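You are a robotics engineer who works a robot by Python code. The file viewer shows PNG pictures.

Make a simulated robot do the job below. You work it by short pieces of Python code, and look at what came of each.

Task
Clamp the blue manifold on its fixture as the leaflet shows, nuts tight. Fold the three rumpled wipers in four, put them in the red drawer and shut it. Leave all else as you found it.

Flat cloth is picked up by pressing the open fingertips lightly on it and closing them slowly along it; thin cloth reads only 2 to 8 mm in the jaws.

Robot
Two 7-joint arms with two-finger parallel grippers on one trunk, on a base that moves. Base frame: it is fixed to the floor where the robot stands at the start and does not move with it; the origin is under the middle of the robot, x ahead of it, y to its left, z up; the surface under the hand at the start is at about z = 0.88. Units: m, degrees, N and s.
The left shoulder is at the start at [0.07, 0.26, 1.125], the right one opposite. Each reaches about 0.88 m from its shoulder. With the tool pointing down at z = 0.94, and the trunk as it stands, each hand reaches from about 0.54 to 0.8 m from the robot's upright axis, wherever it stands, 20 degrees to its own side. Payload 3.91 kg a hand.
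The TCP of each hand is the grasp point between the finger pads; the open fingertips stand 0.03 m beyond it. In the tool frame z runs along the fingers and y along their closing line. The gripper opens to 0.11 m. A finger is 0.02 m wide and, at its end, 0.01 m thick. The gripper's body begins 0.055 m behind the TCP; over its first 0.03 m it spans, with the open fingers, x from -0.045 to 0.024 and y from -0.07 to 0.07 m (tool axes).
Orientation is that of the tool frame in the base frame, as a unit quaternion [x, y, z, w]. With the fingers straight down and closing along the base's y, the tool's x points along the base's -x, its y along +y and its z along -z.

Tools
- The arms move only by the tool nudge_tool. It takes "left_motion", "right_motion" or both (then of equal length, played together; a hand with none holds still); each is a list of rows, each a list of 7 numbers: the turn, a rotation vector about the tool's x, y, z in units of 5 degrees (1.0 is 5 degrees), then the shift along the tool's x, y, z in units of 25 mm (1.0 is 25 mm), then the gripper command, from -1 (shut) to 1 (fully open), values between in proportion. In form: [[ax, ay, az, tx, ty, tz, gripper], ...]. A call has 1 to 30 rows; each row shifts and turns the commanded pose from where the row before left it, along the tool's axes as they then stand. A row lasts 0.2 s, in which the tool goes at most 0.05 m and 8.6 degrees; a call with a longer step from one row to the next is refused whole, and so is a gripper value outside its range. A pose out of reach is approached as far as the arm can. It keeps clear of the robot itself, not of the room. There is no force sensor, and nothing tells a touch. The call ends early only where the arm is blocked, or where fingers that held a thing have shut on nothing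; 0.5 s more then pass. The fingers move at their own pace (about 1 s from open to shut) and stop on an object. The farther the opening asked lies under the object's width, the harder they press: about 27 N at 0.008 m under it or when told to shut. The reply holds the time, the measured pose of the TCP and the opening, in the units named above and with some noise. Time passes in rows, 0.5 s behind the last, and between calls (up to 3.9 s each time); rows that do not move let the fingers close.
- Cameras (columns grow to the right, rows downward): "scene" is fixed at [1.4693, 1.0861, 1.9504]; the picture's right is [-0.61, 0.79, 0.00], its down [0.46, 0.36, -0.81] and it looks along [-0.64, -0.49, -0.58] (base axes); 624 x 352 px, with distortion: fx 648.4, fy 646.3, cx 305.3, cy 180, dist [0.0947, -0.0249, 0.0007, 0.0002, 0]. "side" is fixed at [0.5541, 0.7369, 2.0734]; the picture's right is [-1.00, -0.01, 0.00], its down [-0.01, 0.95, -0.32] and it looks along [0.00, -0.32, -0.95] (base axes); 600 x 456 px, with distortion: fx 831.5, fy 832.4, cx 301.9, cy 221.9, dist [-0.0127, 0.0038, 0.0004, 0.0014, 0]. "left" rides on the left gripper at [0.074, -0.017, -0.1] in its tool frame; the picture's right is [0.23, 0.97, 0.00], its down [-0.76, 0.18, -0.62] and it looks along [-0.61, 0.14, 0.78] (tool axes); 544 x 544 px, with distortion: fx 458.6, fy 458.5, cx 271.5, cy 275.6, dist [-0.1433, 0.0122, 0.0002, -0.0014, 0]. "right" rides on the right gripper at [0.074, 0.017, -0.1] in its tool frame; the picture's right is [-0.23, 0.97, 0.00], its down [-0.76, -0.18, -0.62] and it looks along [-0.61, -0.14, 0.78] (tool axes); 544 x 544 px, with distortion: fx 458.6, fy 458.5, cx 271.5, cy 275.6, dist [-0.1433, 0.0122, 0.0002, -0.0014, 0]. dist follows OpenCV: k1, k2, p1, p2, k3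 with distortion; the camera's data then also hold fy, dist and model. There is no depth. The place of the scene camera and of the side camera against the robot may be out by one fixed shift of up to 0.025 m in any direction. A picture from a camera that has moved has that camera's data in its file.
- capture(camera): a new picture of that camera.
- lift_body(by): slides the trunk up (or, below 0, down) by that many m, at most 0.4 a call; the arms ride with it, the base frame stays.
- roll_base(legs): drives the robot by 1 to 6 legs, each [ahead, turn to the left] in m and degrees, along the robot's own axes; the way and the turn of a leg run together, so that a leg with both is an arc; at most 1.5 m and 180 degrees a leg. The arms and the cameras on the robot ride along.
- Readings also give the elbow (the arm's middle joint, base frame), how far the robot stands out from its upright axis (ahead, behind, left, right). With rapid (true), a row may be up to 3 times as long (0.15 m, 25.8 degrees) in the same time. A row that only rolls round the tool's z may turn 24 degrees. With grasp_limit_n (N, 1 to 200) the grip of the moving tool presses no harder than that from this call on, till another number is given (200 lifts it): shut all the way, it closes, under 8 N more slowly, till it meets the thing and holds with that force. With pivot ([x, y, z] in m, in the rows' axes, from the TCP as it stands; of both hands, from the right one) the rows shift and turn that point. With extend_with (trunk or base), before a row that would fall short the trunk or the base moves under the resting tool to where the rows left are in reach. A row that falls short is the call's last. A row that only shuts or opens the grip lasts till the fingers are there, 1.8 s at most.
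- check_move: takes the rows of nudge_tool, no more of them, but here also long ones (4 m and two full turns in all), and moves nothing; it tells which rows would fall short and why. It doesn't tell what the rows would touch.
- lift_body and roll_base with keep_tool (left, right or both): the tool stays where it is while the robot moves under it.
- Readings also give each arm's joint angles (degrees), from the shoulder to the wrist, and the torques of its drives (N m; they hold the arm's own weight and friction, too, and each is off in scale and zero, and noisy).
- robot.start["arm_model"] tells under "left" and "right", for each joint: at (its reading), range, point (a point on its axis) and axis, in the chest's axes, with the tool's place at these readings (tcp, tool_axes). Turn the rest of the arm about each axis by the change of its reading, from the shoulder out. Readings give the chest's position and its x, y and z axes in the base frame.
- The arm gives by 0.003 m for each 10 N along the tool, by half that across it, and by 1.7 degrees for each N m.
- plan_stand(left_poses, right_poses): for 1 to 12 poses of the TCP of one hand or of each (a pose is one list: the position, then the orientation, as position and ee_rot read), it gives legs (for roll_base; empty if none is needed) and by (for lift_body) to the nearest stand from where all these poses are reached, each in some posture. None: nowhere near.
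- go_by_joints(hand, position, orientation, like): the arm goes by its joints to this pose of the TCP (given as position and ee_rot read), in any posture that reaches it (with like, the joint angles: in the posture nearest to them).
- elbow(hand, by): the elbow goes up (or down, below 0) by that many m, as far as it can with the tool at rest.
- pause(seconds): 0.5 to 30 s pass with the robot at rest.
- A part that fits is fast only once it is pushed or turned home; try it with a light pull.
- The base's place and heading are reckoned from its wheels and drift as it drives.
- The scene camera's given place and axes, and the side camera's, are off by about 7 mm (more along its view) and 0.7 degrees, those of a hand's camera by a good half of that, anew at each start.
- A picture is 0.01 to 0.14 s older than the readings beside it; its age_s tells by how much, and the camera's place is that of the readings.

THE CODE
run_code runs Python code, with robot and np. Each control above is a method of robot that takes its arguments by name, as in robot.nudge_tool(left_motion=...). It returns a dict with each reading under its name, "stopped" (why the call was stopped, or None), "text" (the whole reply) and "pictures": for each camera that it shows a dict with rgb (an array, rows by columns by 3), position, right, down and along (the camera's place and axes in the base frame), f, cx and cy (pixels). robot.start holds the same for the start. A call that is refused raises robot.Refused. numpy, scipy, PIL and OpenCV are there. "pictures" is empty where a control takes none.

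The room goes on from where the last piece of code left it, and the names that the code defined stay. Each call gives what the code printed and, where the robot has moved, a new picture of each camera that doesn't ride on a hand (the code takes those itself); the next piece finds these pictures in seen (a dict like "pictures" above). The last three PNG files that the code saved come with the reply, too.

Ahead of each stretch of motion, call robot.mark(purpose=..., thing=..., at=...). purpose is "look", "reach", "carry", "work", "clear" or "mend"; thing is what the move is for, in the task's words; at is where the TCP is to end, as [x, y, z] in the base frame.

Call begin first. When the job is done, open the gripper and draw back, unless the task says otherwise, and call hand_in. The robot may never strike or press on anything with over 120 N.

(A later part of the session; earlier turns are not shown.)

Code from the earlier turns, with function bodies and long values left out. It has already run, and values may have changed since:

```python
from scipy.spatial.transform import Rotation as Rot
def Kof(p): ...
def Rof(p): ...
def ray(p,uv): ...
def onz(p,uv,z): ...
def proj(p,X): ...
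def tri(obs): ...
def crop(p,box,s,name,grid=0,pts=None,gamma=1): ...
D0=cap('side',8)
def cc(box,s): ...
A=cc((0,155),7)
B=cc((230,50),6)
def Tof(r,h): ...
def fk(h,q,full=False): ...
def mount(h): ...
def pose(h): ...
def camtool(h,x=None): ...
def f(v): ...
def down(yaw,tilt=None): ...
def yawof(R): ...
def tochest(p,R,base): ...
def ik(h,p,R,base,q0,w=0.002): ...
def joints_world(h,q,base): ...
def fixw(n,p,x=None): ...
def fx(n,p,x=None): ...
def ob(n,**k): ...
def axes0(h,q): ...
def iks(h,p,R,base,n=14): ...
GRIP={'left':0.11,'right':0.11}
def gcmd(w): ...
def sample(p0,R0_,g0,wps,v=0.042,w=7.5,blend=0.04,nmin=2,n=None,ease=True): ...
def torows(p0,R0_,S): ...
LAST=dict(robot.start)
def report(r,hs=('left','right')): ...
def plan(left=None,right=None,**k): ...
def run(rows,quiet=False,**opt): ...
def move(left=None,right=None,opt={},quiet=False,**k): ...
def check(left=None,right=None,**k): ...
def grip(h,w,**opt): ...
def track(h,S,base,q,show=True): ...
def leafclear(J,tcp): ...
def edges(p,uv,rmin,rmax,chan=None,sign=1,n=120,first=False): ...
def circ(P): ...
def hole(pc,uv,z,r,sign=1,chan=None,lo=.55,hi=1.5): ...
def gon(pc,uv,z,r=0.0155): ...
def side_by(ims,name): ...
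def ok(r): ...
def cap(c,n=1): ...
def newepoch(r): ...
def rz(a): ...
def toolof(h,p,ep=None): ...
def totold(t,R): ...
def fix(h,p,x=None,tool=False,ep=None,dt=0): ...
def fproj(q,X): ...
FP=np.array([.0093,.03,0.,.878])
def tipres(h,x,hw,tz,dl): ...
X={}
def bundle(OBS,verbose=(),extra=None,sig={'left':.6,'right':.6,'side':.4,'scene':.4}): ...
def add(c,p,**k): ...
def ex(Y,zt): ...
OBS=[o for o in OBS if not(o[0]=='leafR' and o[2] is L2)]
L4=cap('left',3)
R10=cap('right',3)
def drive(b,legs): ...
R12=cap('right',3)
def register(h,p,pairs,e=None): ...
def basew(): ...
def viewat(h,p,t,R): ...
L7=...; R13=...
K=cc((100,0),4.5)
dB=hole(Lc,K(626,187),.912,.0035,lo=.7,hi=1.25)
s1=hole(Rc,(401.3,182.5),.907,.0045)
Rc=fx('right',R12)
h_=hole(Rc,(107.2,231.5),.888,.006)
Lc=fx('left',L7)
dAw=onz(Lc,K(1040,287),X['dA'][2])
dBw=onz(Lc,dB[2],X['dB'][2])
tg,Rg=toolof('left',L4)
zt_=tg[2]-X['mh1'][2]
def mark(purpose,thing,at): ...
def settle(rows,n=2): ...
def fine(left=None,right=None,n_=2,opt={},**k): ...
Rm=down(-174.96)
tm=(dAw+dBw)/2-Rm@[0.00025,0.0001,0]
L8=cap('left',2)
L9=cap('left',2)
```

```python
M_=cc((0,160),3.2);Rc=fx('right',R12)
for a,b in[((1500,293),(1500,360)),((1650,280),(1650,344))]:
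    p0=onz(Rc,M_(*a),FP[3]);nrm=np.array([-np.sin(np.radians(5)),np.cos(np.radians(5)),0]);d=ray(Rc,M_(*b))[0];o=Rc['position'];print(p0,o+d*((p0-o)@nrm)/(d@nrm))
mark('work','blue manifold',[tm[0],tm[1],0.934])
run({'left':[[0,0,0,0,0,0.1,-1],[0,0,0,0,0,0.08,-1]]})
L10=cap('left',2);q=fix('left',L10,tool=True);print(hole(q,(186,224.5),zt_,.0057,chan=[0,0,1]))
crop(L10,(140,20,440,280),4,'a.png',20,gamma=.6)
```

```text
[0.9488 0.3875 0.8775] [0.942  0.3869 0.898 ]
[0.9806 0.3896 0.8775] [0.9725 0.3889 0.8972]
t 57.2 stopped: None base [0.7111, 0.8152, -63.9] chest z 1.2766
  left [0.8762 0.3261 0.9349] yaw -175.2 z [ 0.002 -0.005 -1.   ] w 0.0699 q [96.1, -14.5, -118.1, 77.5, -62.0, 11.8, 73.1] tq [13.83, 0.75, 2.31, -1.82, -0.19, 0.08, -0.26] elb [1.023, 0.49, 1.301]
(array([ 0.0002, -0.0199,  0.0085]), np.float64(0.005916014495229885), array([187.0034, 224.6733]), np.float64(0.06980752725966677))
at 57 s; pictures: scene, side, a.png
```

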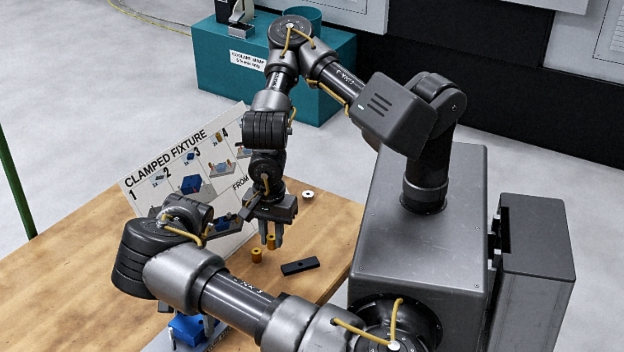

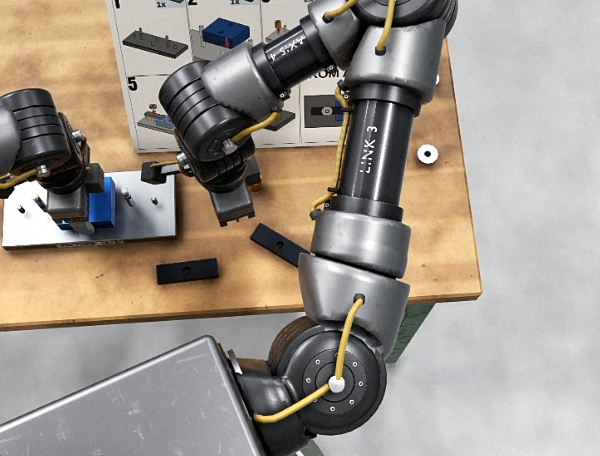

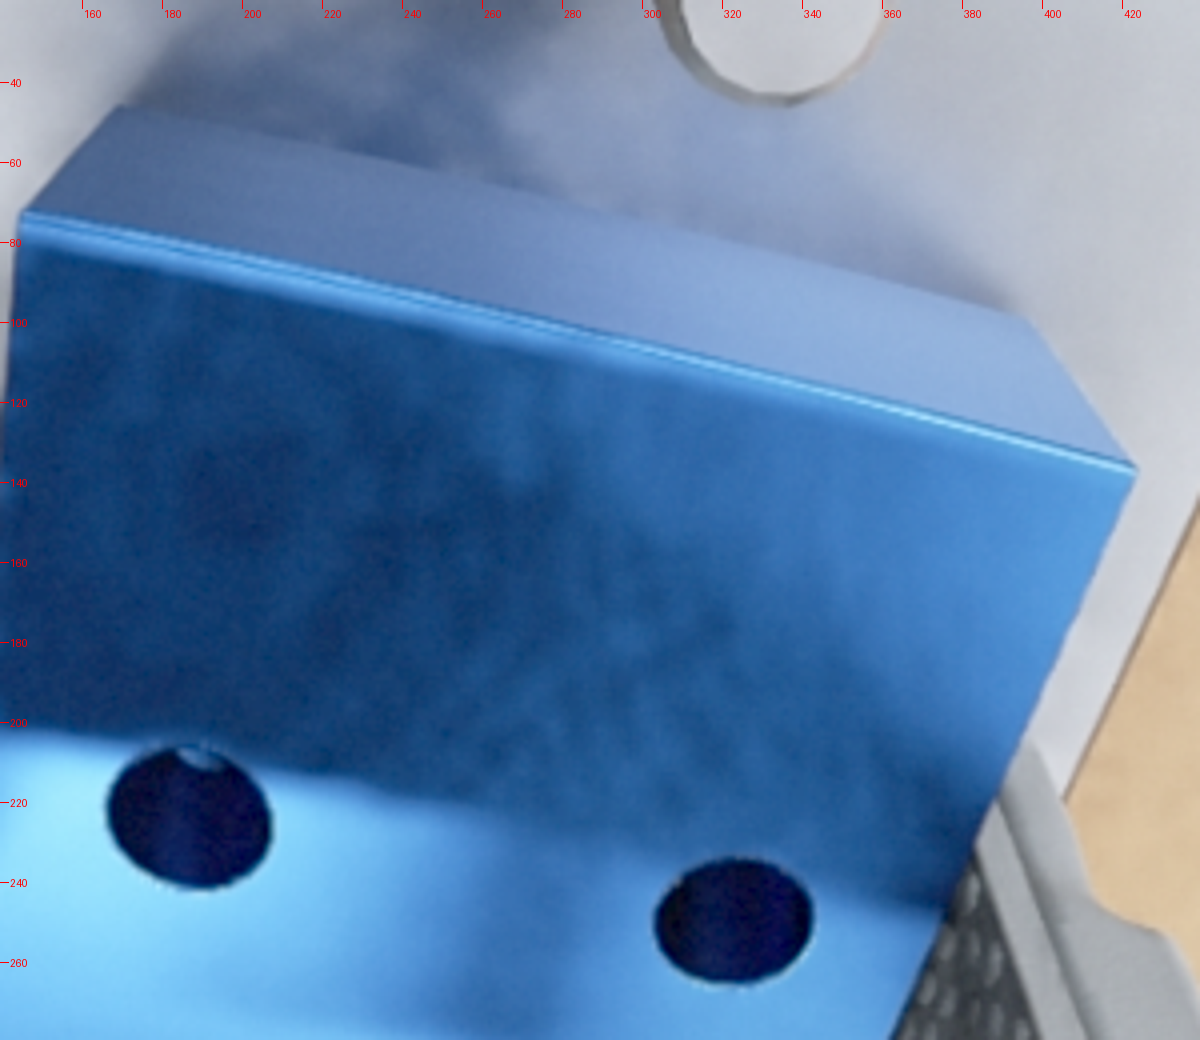

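```python
def zero(h,g=None): return [0,0,0,0,0,0,gcmd(GRIP[h]) if g is None else g]
def both(rl,rr,dl=0,dr=0):
    rl=[zero('left')]*dl+rl;rr=[zero('right')]*dr+rr;N=max(len(rl),len(rr))
    return {'left':rl+[zero('left',rl[-1][6])]*(N-len(rl)),'right':rr+[zero('right',rr[-1][6])]*(N-len(rr))}
def rowsfor(h,W,**k): return plan(**{h:W},**k)[0][h]
mark('clear','blue manifold',[1.16,0.52,1.08])
run({'left':[[0,0,0,0,0,-0.29,-1],[0,0,0,0,0,0,gcmd(0.09)]]})
p1=X['pin1']
rl=rowsfor('left',[((tm[0],tm[1],1.03),None,0.09),((1.16,0.52,1.08),down(-130),0.09)],blend=0.03)
rr=rowsfor('right',[((p1[0],p1[1],1.0),down(-175),0)])
rows=both(rl,rr,dr=len(rl)-len(rr))
mark('carry','spacer',[p1[0],p1[1],1.0])
run(settle(rows,1))
R14=cap('right',4);Rc=fx('right',R14)
crop(R14,(130,0,430,300),4,'a.png',10,pts=proj(Rc,[X['pin1'],X['stud1']]))
```

```text
t 58.3 stopped: None base [0.7111, 0.8152, -63.9] chest z 1.2764
  left [0.8772 0.3265 0.9356] yaw -175.2 z [ 0.002 -0.004 -1.   ] w 0.0899 q [96.3, -14.2, -117.9, 78.0, -62.2, 11.6, 73.3] tq [20.1, 0.12, 4.67, -2.55, -0.06, 0.0, -0.16] elb [1.025, 0.49, 1.301]
t 61.4 stopped: None base [0.7111, 0.8152, -64.0] chest z 1.2788
  left [1.1592 0.5193 1.0808] yaw -130.0 z [-0.002  0.001 -1.   ] w 0.0899 q [117.9, 40.1, -115.6, 127.6, -71.6, 12.6, 109.6] tq [15.39, -4.46, 5.04, -2.93, -0.17, 0.0, -0.11] elb [1.296, 0.713, 1.411]
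  right [0.7775 0.3171 1.0001] yaw -174.9 z [ 0.009  0.003 -1.   ] w 0.0229 q [103.6, 23.4, -113.4, 118.0, -67.9, 2.8, -67.4] tq [19.67, -2.0, 6.65, -0.33, 0.22, -0.09, 0.1] elb [0.549, 0.267, 1.351]
at 61 s; pictures: scene, side, a.png
```

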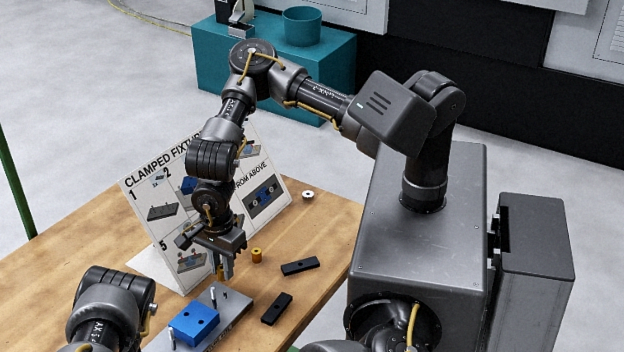

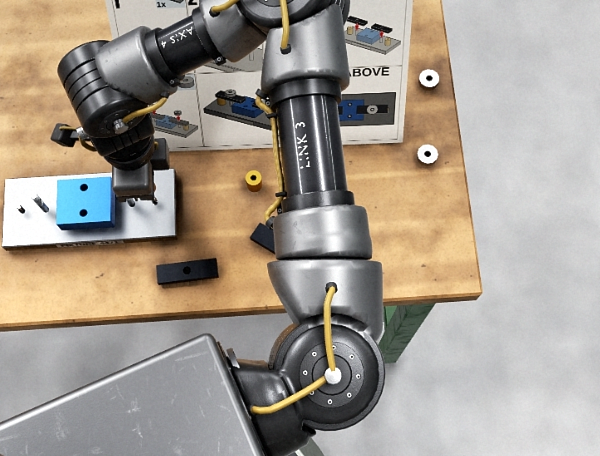

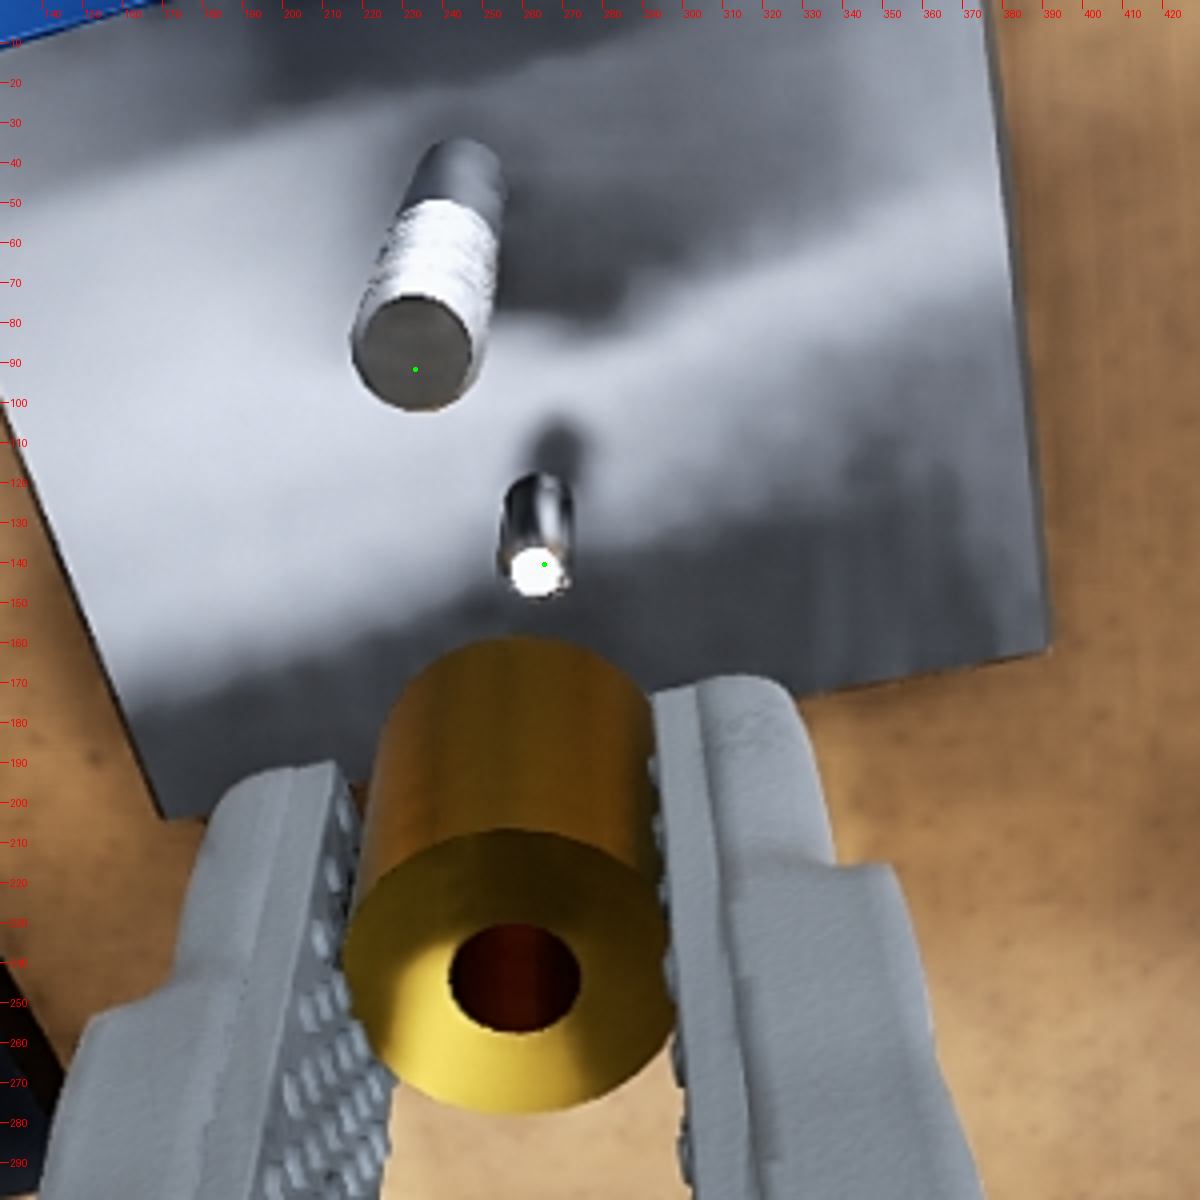

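```python
def ring(pc,c,r,n=24):
    a=np.linspace(0,2*np.pi,n,endpoint=False);return fproj(pc,np.array(c)+r*np.c_[np.cos(a),np.sin(a),0*a])
ZP=FP[3]+0.020
pt=hole(Rc,(263.5,142.5),.9125,.0026,sign=-1,lo=.6,hi=1.4);stt=hole(Rc,(233,87.5),.956,.0043,lo=.75,hi=1.2);print(pt,stt)
N_=cc((130,0),4)
add('right',R14,pin1=pt[2],stud1=stt[2],pc1=N_(1049,650),pc2=N_(165,819))
add('left',L9,stud2=(334.5,17.5))
def ex2(Y,zt): return np.r_[ex(Y,zt),(Y['stud1'][2]-Y['stud2'][2])/.0002,(Y['pc1'][2]-zt-.0195)/.0005,(Y['pc2'][2]-zt-.0195)/.0005,(Y['dA'][2]-Y['dB'][2])/.0002]
OBS=[o for o in OBS if not(o[0]=='stud2' and o[2] is L9)]
bundle(OBS,['dA','dB','stud1','stud2','pin1','pc1','pc2'],ex2)
Rc=fx('right',R14);ZP=FP[3]+0.020
pw=onz(Rc,pt[2],X['pin1'][2]);sw=onz(Rc,stt[2],X['stud1'][2]);print(pw,sw)
tg,Rg=toolof('right',R10);zs=tg[2]-X['sp2'][2];q=fix('right',R14,tool=True);hs=hole(q,(258.5,244),zs,.0045,chan=[0,1,0]);print(hs,hole(fix('right',R10,tool=True),(258.5,244),zs,.0045))
hh=X['sp2'][2]-FP[3]
crop(R14,(190,20,320,290),5,'a.png',10,pts=np.r_[ring(Rc,[*pw[:2],ZP],.004),ring(Rc,pw,.0026),ring(Rc,[*sw[:2],ZP],.0048),ring(Rc,sw,.0043),ring(q,hs[0]+[0,0,hh],.012),ring(q,hs[0],.012)],gamma=.7)
```

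```text
(array([0.7773, 0.3173, 0.9125]), np.float64(0.0026344009765048412), array([263.4867, 142.5434]), np.float64(0.04561341066964945)) (array([0.8128, 0.3204, 0.956 ]), np.float64(0.004375286292306152), array([233.0976,  88.1539]), np.float64(0.07263643206440037))
CAL {'left': array([-0.0005,  0.0047, -0.0003, -0.0004, -0.004 , -0.0005]), 'right': array([-0.0027,  0.0026,  0.0084,  0.001 , -0.0061, -0.005 ])} FP [0.0096 0.0325 0.0009 0.8772] EP {1: array([ 0.0002,  0.    , -0.0039]), 5: array([ 0.0244, -0.0189, -0.0136])} rms 0.56 max dt 0.0003
dA [0.8785 0.3067 0.9136] [0.3, 0.3, 1.0]
dB [0.875  0.3463 0.9135] [0.3, 0.4, 1.0]
stud1 [0.8124 0.3208 0.9566] [0.3, 0.1, 1.2]
stud2 [0.9412 0.3325 0.9567] [0.2, 0.3]
pin1 [0.7776 0.3176 0.9142] [0.3, 0.8, 0.5]
pc1 [0.7538 0.2614 0.8965] [0.3, 0.7, 1.0]
pc2 [0.7451 0.3685 0.8967] [0.4, 0.2, 0.8]
[0.7778 0.3175 0.9142] [0.8127 0.3207 0.9566]
(array([ 0.0004, -0.0001,  0.0124]), np.float64(0.004628499005288344), array([258.1924, 244.4289]), np.float64(0.024900427140989254)) (array([ 0.0004, -0.0001,  0.0124]), np.float64(0.004571597232172011), array([258.3484, 244.4391]), np.float64(0.036496663745666943))
at 61 s; pictures: a.png
```

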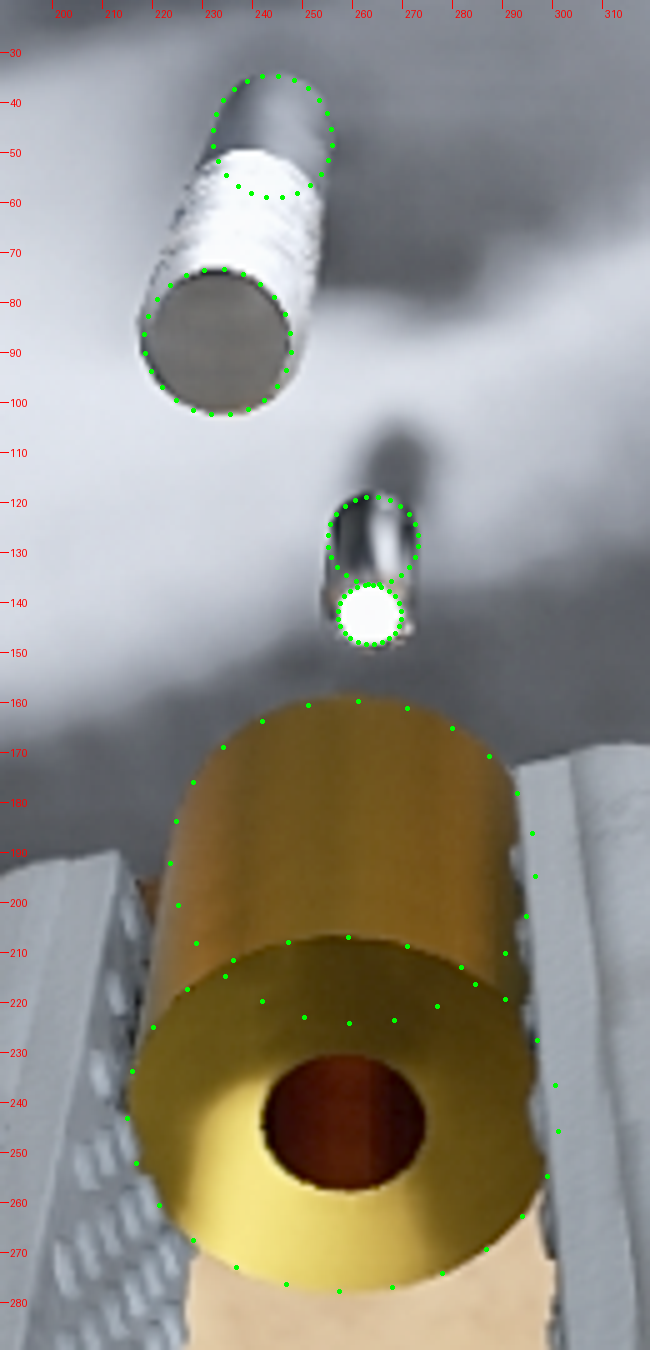

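```python
EST={}
def blendpose(a,b,al):
    return a[0]+al*(b[0]-a[0]),a[1]@Rot.from_rotvec(al*Rot.from_matrix(a[1].T@b[1]).as_rotvec()).as_matrix()
def startpose(h,al=0.4):
    m=pose(h)
    if h not in EST: return m
    e=(m[0]*0+EST[h][0],EST[h][1])
    if al>0 and (np.linalg.norm(e[0]-m[0])>0.012 or Rot.from_matrix(e[1].T@m[1]).magnitude()>0.06): return m
    return blendpose(e,m,al)
PLANST={}
def plan(left=None,right=None,al=0.4,**k):
    W={h:w for h,w in(('left',left),('right',right)) if w is not None}
    st={h:startpose(h,al) for h in W};PLANST.update(st)
    N=max(len(sample(*st[h],GRIP[h],W[h],**k)) for h in W)
    k=dict(k);k['n']=N
    S={h:sample(*st[h],GRIP[h],W[h],**k) for h in W}
    return {h:torows(*st[h],S[h]) for h in W},S
def run(rows,quiet=False,**opt):
    N=len(next(iter(rows.values())))
    for h in rows:
        if h in PLANST: EST[h]=PLANST.pop(h)
        elif h not in EST: EST[h]=pose(h)
    for i in range(0,N,30):
        r=robot.nudge_tool(**{h+'_motion':rows[h][i:i+30] for h in rows},**opt)
        for h in rows:
            GRIP[h]=(rows[h][i:i+30][-1][6]+1)*.055
            p,R=EST[h]
            for w in rows[h][i:i+30]: p=p+R@np.array(w[3:6])*.025;R=R@Rot.from_rotvec(np.radians(5*np.array(w[:3]))).as_matrix()
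            EST[h]=(p,R)
        if r['stopped']: EST.clear();break
    if 'pivot' in opt or 'extend_with' in opt: EST.clear()
    PLANST.clear()
    if quiet and not r['stopped']: LAST.update({k:v for k,v in r.items() if k!='pictures'})
    else: report(r,list(rows))
    return r
def check(left=None,right=None,**k):
    rows,S=plan(left,right,**k);PLANST.clear(); r=robot.check_move(**{h+'_motion':rows[h][:30] for h in rows}); print(len(next(iter(rows.values()))),'rows;',r['text']); return r
def insert(h,target,off,R,zover,zend,v=0.007):
    """off: the part's mouth in tool axes"""
    t=np.r_[target[:2],0]-R@np.r_[off[:2],0]
    r=fine(**{h:[((t[0],t[1],zover),R,0)]},v=0.02,n_=1)
    if r['stopped']: return r
    p,Q=pose(h);err=(p+Q@off)[:2]-target[:2];print('mouth error',err)
    rows,S=plan(**{h:[((t[0],t[1],zover-.002),R,0),((t[0],t[1],zend),R,0)]},v=v,al=.6)
    r=run(rows);p,Q=pose(h);print('mouth error',(p+Q@off)[:2]-target[:2],'z',p[2]);return r
mark('carry','spacer',[0.778,0.3175,0.939])
r=insert('right',np.array([0.7780,0.3175]),np.array([0.0005,-0.0001,0.042]),down(-175),0.962,0.9355)
R15=cap('right',2);print(hole(fix('right',R15,tool=True),(258.5,244),zs,.0045,chan=[0,1,0]))
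crop(R15,(100,0,430,330),3,'a.png',20,gamma=.7)
```

```text
t 62.7 stopped: None base [0.7111, 0.8152, -63.9] chest z 1.2788
  right [0.7778 0.3175 0.9625] yaw -174.8 z [ 0.002 -0.002 -1.   ] w 0.0229 q [99.7, 22.1, -116.4, 115.7, -65.7, -1.5, -68.8] tq [20.37, -2.8, 7.03, 0.54, 0.05, -0.14, 0.11] elb [0.559, 0.265, 1.326]
mouth error [0.0004 0.    ]
t 64.2 stopped: None base [0.7111, 0.8152, -64.0] chest z 1.279
  right [0.777  0.3172 0.9386] yaw -174.8 z [-0.001  0.001 -1.   ] w 0.0229 q [96.6, 21.7, -117.4, 113.4, -64.7, -3.7, -70.7] tq [17.39, -2.84, 5.14, 0.49, 0.46, -0.11, 0.11] elb [0.562, 0.263, 1.307]
mouth error [-0.0006 -0.0002] z 0.9386050594115094
(array([ 0.0003, -0.0001,  0.0124]), np.float64(0.0046269369687201665), array([258.2236, 244.6733]), np.float64(0.04372688239577451))
at 64 s; pictures: scene, side, a.png
```

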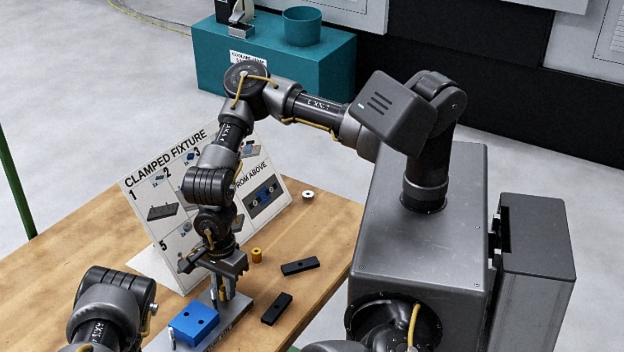

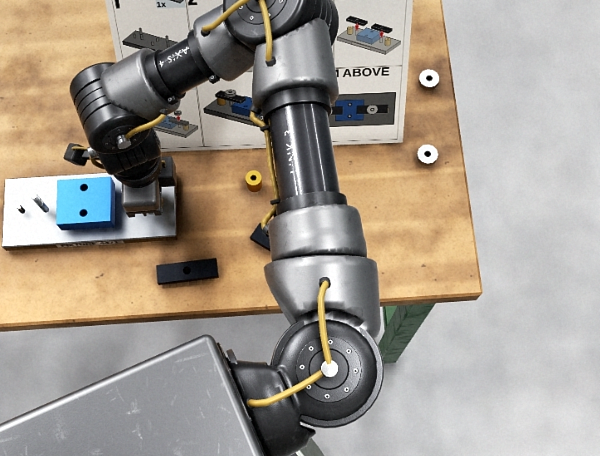

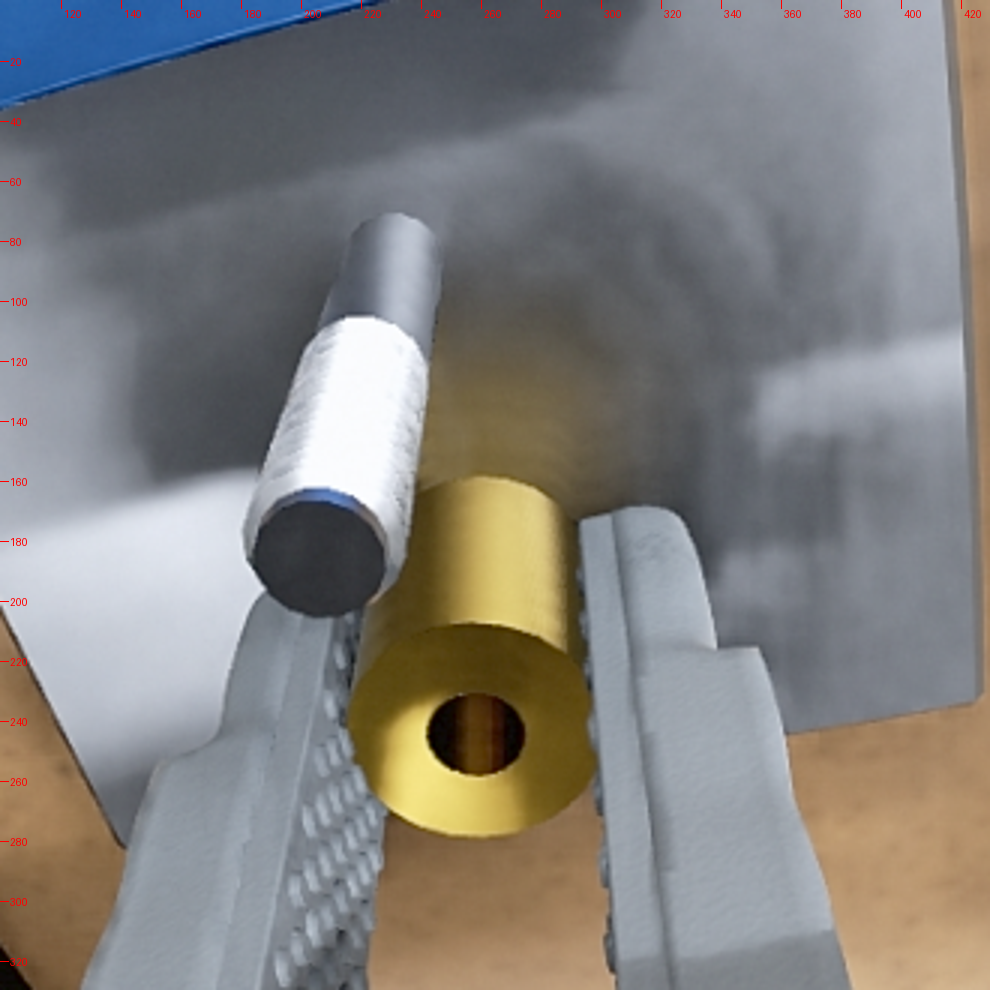

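```python
Rc=fx('right',R15);st15=hole(Rc,(205.7,185.5),.9566,.0043,lo=.8,hi=1.15);print(st15);add('right',R15,stud1=st15[2])
mark('clear','spacer',[0.777,0.317,0.975])
run({'right':[[0,0,0,0,0,-0.12,-1],[0,0,0,0,0,0,gcmd(0.042)]]},quiet=True)
s1=onz(fx('right',R13),s1[2] if isinstance(s1,tuple) else s1,X['spacer1'][2]) if False else X['spacer1'];t,R=pose('right')
mark('reach','spacer',[s1[0],s1[1],0.919])
fine(right=[((t[0],t[1],0.985),None,None),((s1[0],s1[1],0.975),None,None),((s1[0],s1[1],0.919),None,None)],blend=0.025,n_=0)
R16=cap('right',2);h16=hole(fx('right',R16),proj(fx('right',R16),s1),s1[2],.0045,chan=[0,1,0]);print(h16,s1)
crop(R16,(100,60,430,330),2.5,'a.png',20)
```

```text
(array([0.8128, 0.3208, 0.9566]), np.float64(0.0043136766849559225), array([206.0238, 184.3362]), np.float64(0.07955422448741208))
t 67.3 stopped: None base [0.7111, 0.8152, -64.0] chest z 1.28
  right [0.63   0.2778 0.9199] yaw -175.3 z [-0.003  0.001 -1.   ] w 0.0418 q [96.7, 44.8, -123.3, 119.5, -62.7, -9.2, -88.5] tq [17.88, -3.35, 6.35, 1.4, 0.1, -0.1, 0.16] elb [0.409, 0.271, 1.297]
(array([0.6297, 0.2784, 0.9063]), np.float64(0.004629168384465043), array([257.3841, 243.9668]), np.float64(0.022713449823912654)) [0.6305 0.2781 0.9063]
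at 67 s; pictures: scene, side, a.png
```

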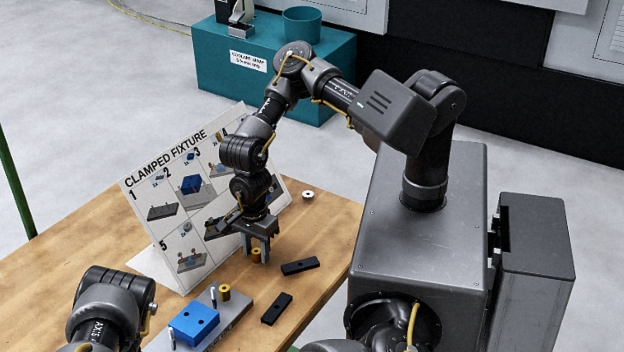

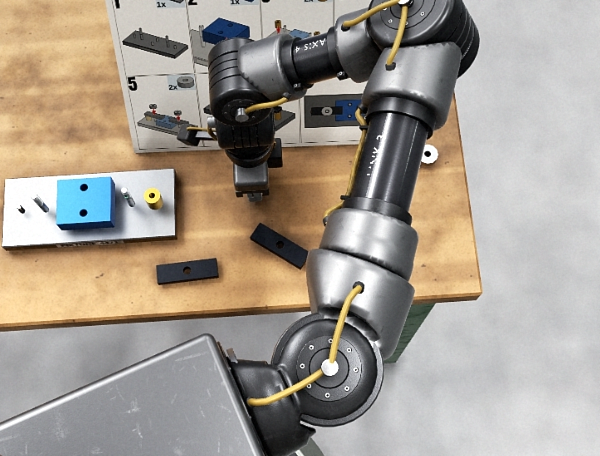

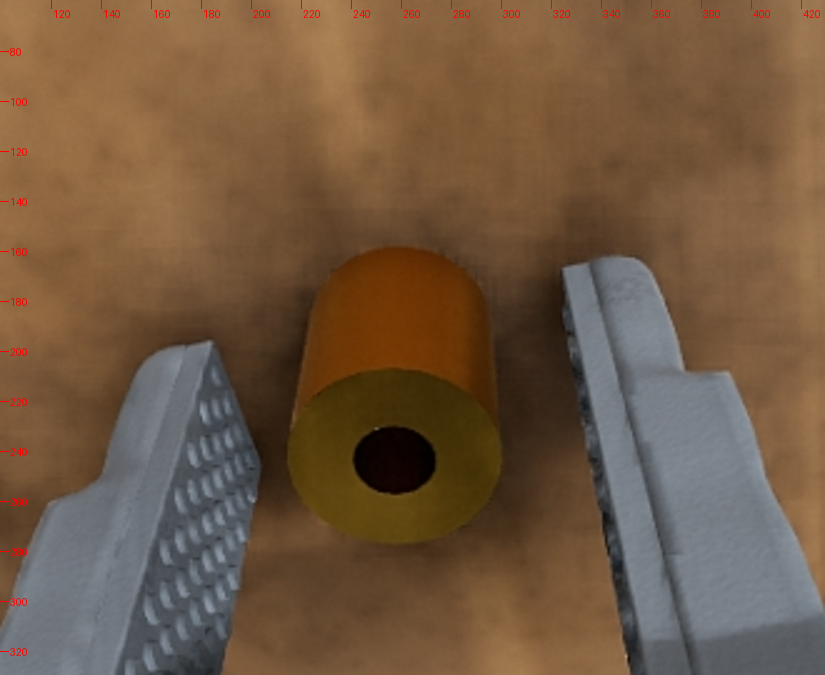

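```python
add('right',R16,spacer1=h16[2])
grip('right',0,quiet=True);R17=cap('right',2);tg,Rg=toolof('right',R17);print(LAST['right_grip_width'],tg)
p2=np.array([0.9753,0.3353,0.915])
W=[((tg[0],tg[1],0.97),None,0),((0.72,0.30,1.02),None,0),((p2[0],p2[1],1.022),down(-175),0),((p2[0],p2[1],0.998),None,0)]
if ok(check(right=W,blend=0.03)):
    mark('carry','spacer',[p2[0],p2[1],0.939])
    fine(right=W,blend=0.03,n_=1)
    R18=cap('right',4);Rc=fx('right',R18)
    crop(R18,(130,60,430,400),4,'a.png',10,pts=proj(Rc,[p2,X['stud2']]),gamma=.8)
```

```text
0.0232 [0.6303 0.2776 0.9198]
12 rows; every row is in reach
t 71.1 stopped: None base [0.7111, 0.8152, -63.9] chest z 1.279
  right [0.9768 0.3366 0.997 ] yaw -174.8 z [-0.007  0.002 -1.   ] w 0.0232 q [101.6, -7.1, -114.0, 80.3, -67.0, 15.9, -72.0] tq [22.96, 0.19, 6.37, -1.39, 0.04, -0.01, 0.1] elb [0.735, 0.34, 1.342]
at 71 s; pictures: scene, side, a.png
```

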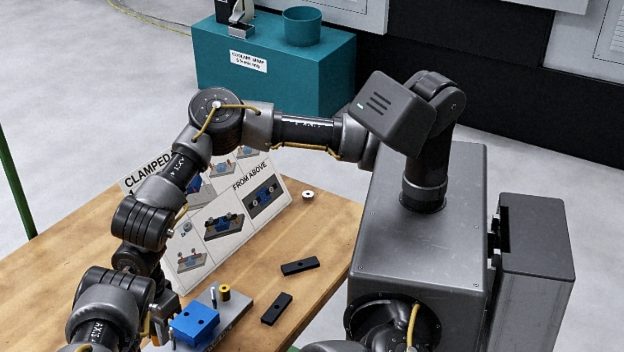

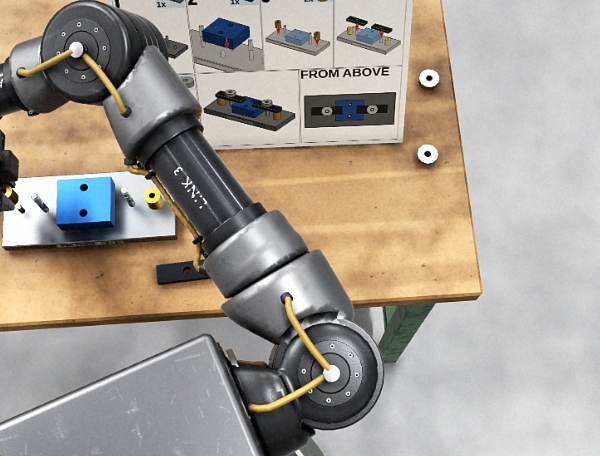

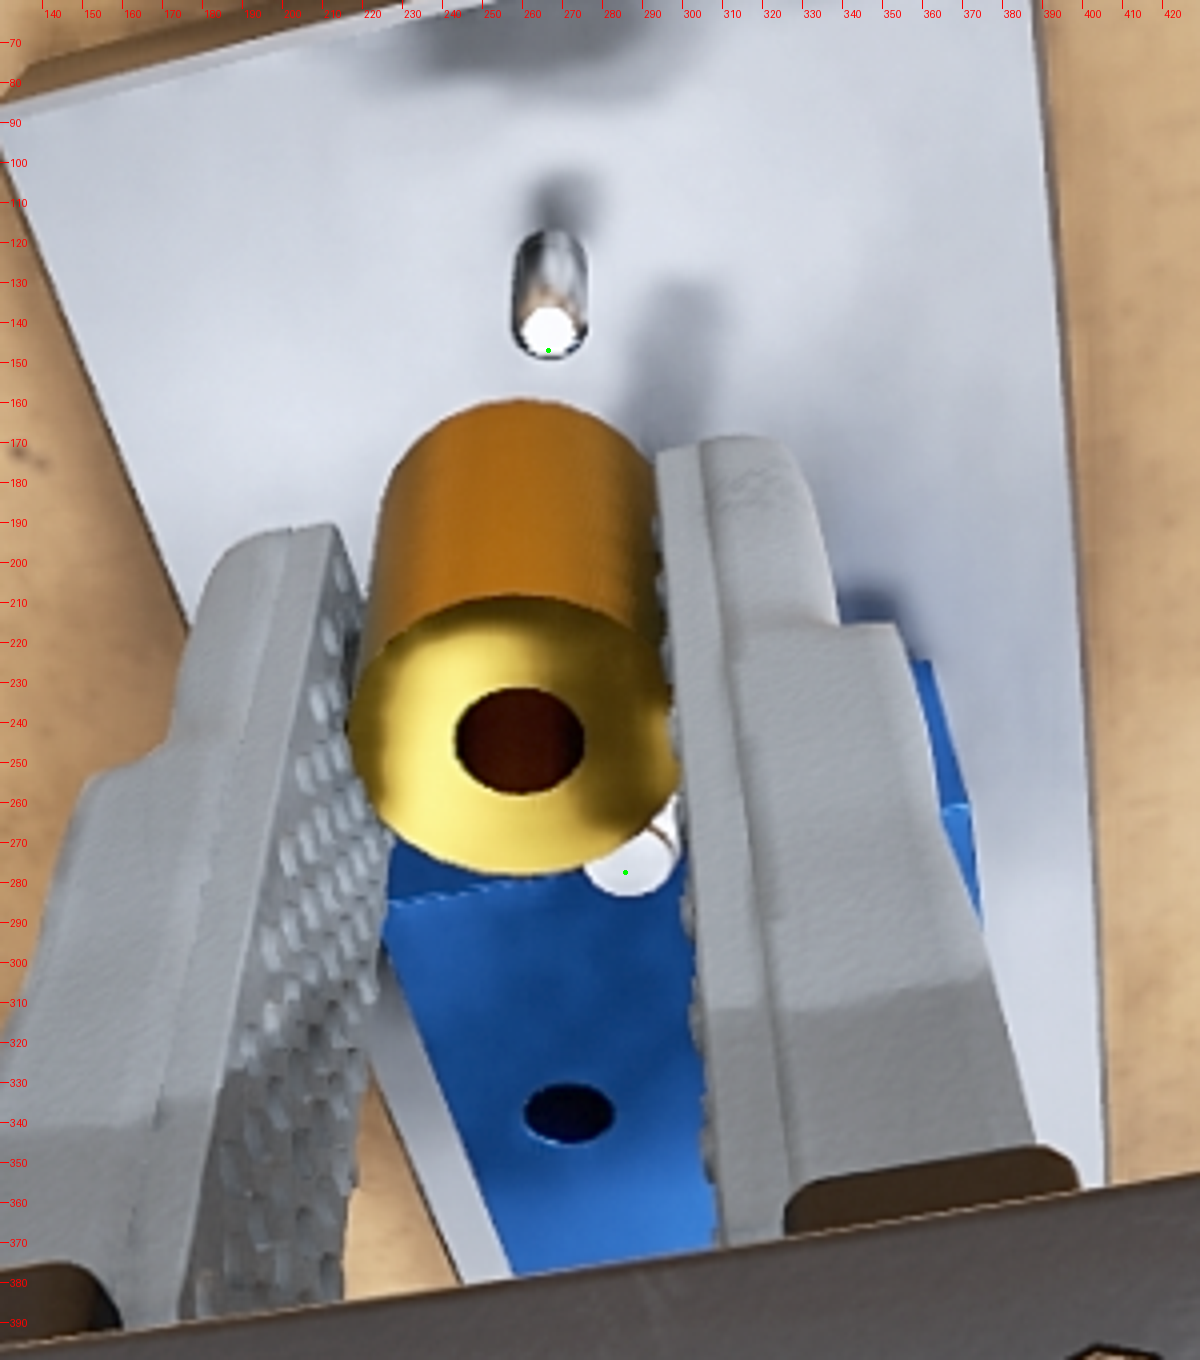

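```python
pt2=hole(Rc,(266.3,142.3),.9145,.0026,sign=-1,lo=.6,hi=1.3);print(pt2)
q=fix('right',R18,tool=True);zs2=tg[2]-0.9068;hs=hole(q,(259,244),zs2,.0045,chan=[0,1,0]);print(hs)
mark('carry','spacer',[pt2[0][0],pt2[0][1],0.94])
r=insert('right',pt2[0][:2],np.r_[hs[0][:2],0.043],down(-175),0.963,0.9365)
R19=cap('right',2);print(hole(fix('right',R19,tool=True),(258.5,244),zs2,.0045,chan=[0,1,0]))
crop(R19,(100,60,430,400),3,'a.png',20,gamma=.7)
```

```text
(array([0.9772, 0.335 , 0.9145]), np.float64(0.0025502644671061914), array([266.7696, 142.3406]), np.float64(0.04553642371622453))
(array([-0.0004,  0.    ,  0.013 ]), np.float64(0.004582003084542028), array([259.3458, 245.0789]), np.float64(0.025673244404533866))
t 72.3 stopped: None base [0.7111, 0.8152, -63.9] chest z 1.279
  right [0.9774 0.3356 0.962 ] yaw -174.8 z [-0.004 -0.003 -1.   ] w 0.0232 q [98.0, -7.8, -116.1, 78.5, -65.0, 13.0, -72.7] tq [22.05, -0.53, 6.74, -1.04, 0.17, -0.13, 0.12] elb [0.74, 0.34, 1.317]
mouth error [-0.0002  0.0005]
t 73.8 stopped: None base [0.7111, 0.8152, -64.0] chest z 1.2792
  right [0.9777 0.3353 0.9395] yaw -175.2 z [ 0.003 -0.004 -1.   ] w 0.0232 q [95.4, -8.2, -117.4, 76.8, -63.6, 11.3, -73.3] tq [17.85, -2.36, 5.25, 0.08, 0.3, 0.37, 0.12] elb [0.742, 0.34, 1.3]
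mouth error [0.0003 0.0001] z 0.9395252510143111
(array([-0.0004, -0.    ,  0.013 ]), np.float64(0.004593273157224098), array([259.2293, 245.1005]), np.float64(0.026589174228347934))
at 74 s; pictures: scene, side, a.png
```

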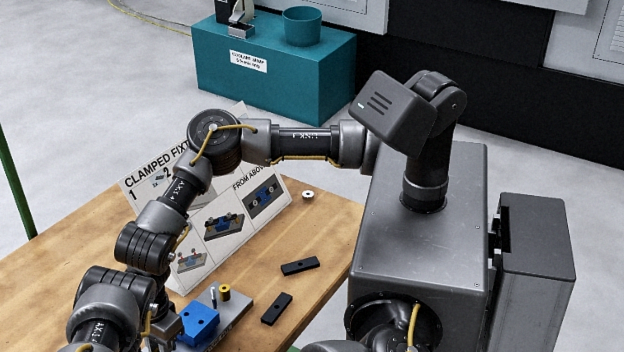

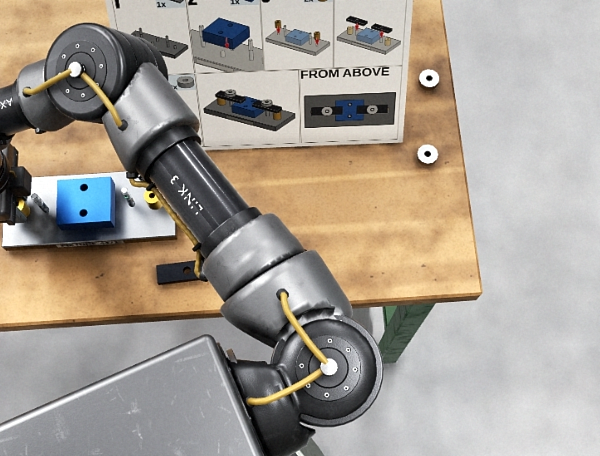

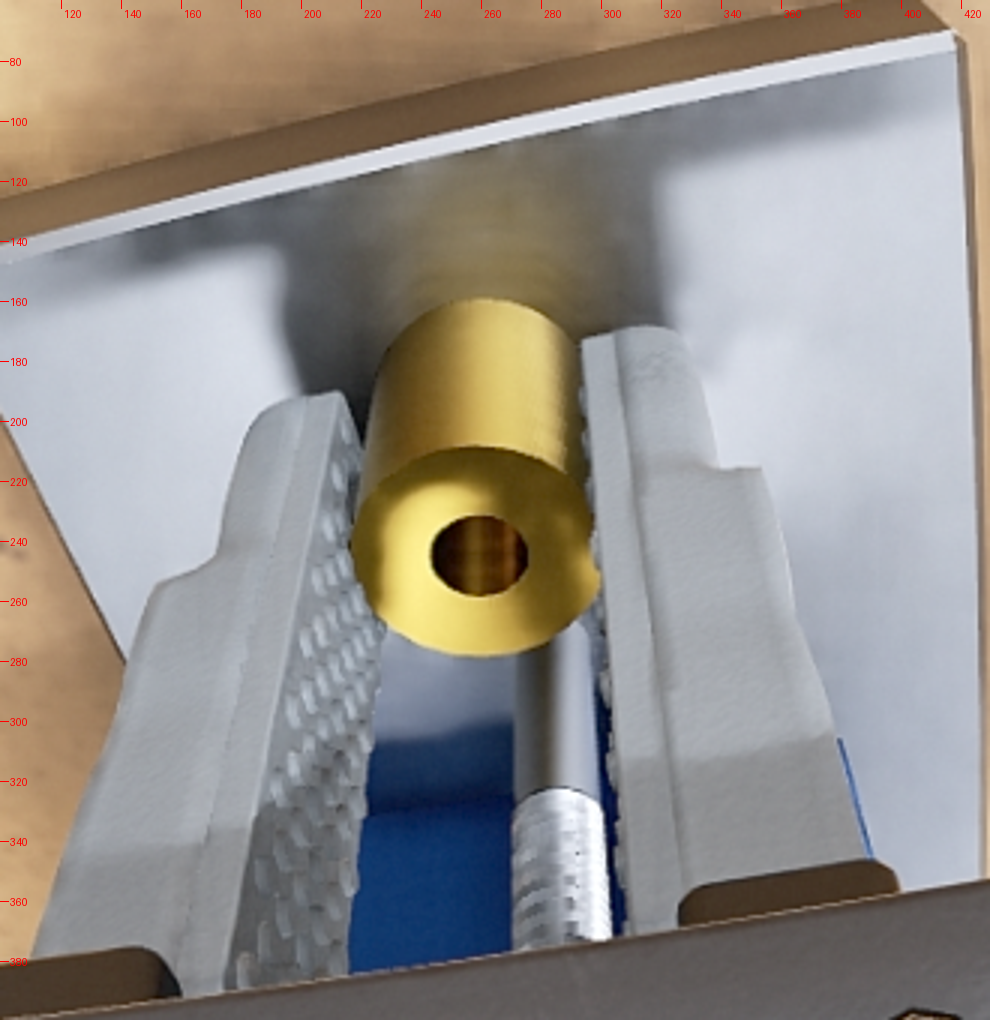

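```python
Dc=fx('side',D0);zS=FP[3]+.010
c1=onz(Dc,[A(1094,772),A(1515,722),A(1528,845),A(1105,897)],zS);c2=onz(Dc,[B(181,1036),B(482,1219),B(426,1305),B(120,1122)],zS)
for c in(c1,c2):
    d=c[0]-c[1]+c[3]-c[2];print(c.mean(0),np.degrees(np.arctan2(d[1],d[0])),np.linalg.norm(d)/2,np.linalg.norm(c[0]-c[3]))
e=onz(fx('right',R12),[M_(103,212),M_(547,124),M_(171,325)],zS);d=e[1]-e[0];a1_=np.degrees(np.arctan2(d[1],d[0]));print(a1_,np.linalg.norm(d),np.linalg.norm(e[2]-e[0]),X['strap1'],X['strap2'])
mark('clear','spacer',[0.977,0.335,1.0])
run({'right':[[0,0,0,0,0,-0.12,-1],[0,0,0,0,0,0,gcmd(0.042)]]},quiet=True)
t,R=pose('right');s=X['strap1']
mark('reach','strap',[s[0],s[1],0.912])
fine(right=[((t[0],t[1],1.015),None,None),((0.80,0.40,1.005),None,0.05),((s[0],s[1],0.96),down(a1_-180),None),((s[0],s[1],0.912),None,0.048)],blend=0.025,n_=0)
R20=cap('right',2);h20=hole(fx('right',R20),proj(fx('right',R20),s),zS,.0058);print(h20,s)
crop(R20,(100,20,430,400),2.5,'a.png',20,gamma=.7)
```

```text
[0.7244 0.4196 0.8872] 8.28592448264411 0.08949392958164816 0.027495414859985835
[0.5879 0.3774 0.8872] -30.93679138285511 0.08962127899448366 0.027096799425861934
8.318858096230649 0.08963169091242651 0.027490692196912855 [0.7248 0.4198 0.8879] [0.5882 0.3773 0.8887]
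t 77.6 stopped: None base [0.7111, 0.8152, -63.9] chest z 1.28
  right [0.724  0.4197 0.9124] yaw -171.9 z [-0.     0.002 -1.   ] w 0.0473 q [90.5, 19.6, -119.4, 134.2, -67.8, -19.3, -52.4] tq [17.71, -1.63, 5.35, 2.5, 0.08, -0.11, 0.15] elb [0.576, 0.265, 1.268]
(array([0.7236, 0.42  , 0.8872]), np.float64(0.005737409121697), array([259.1675, 222.0354]), np.float64(0.10704733650547137)) [0.7248 0.4198 0.8879]
at 78 s; pictures: scene, side, a.png
```

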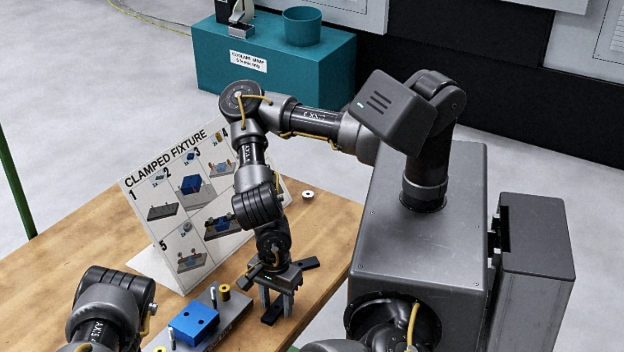

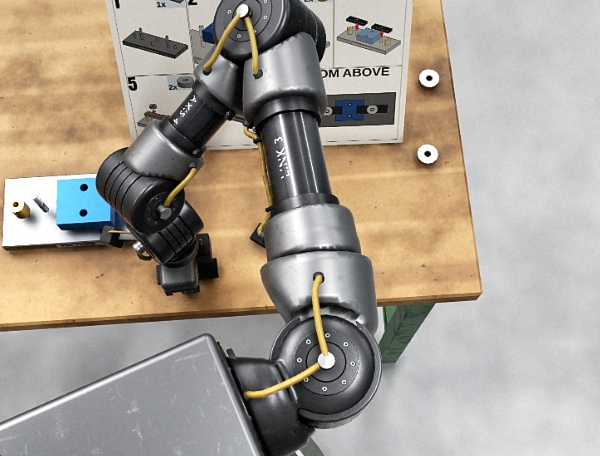

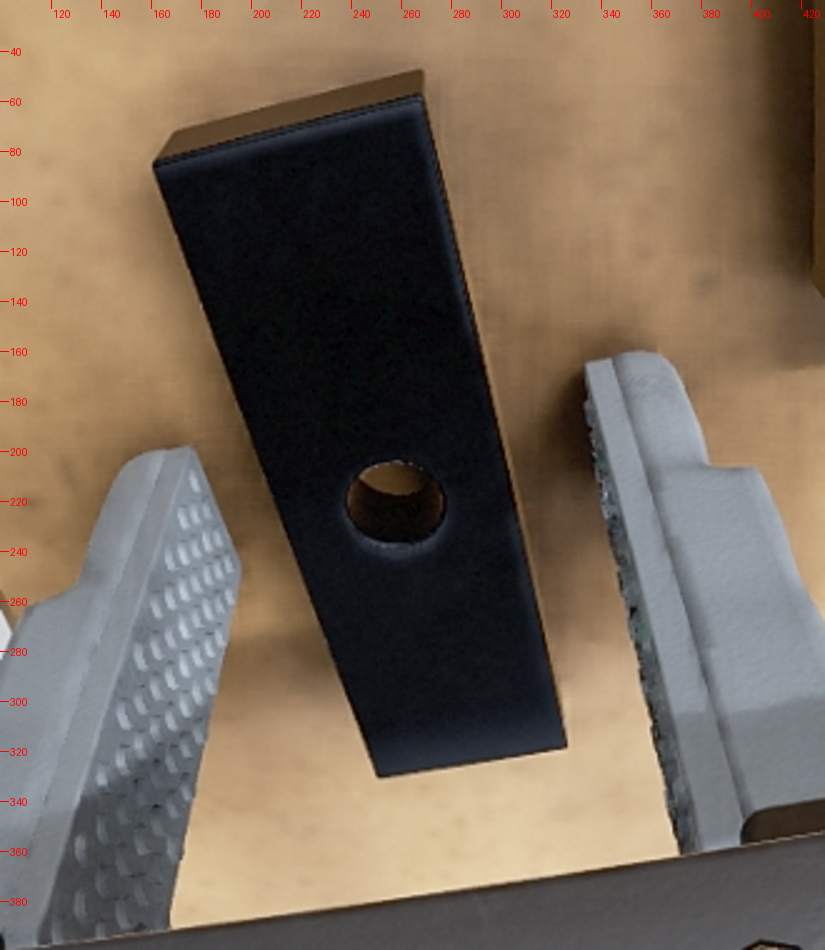

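```python
grip('right',0,quiet=True);R21=cap('right',2);tg,Rg=toolof('right',R21);print(LAST['right_grip_width'],tg)
s2=np.array([0.9423,0.3321,0.9566]);Rf=down(-175);w=s2+Rf@[-0.02,-0.026,0]
W=[((tg[0],tg[1],0.96),None,0),((0.79,0.40,1.012),None,0),((w[0],w[1],1.012),Rf,0)]
mark('carry','strap',[s2[0],s2[1],0.962])
fine(right=W,blend=0.03,n_=1)
R22=cap('right',4);Rc=fx('right',R22)
crop(R22,(130,20,430,350),4,'a.png',10,pts=proj(Rc,[s2]),gamma=.7)
```

```text
0.0278 [0.7247 0.4193 0.9125]
t 81.3 stopped: None base [0.7111, 0.8152, -63.9] chest z 1.2782
  right [0.9209 0.357  1.0128] yaw -174.9 z [ 0.001  0.005 -1.   ] w 0.0278 q [103.2, 1.5, -109.5, 98.2, -69.1, 10.6, -63.7] tq [21.46, -0.18, 7.76, -1.0, 0.11, -0.07, 0.11] elb [0.687, 0.312, 1.354]
at 81 s; pictures: scene, side, a.png
```

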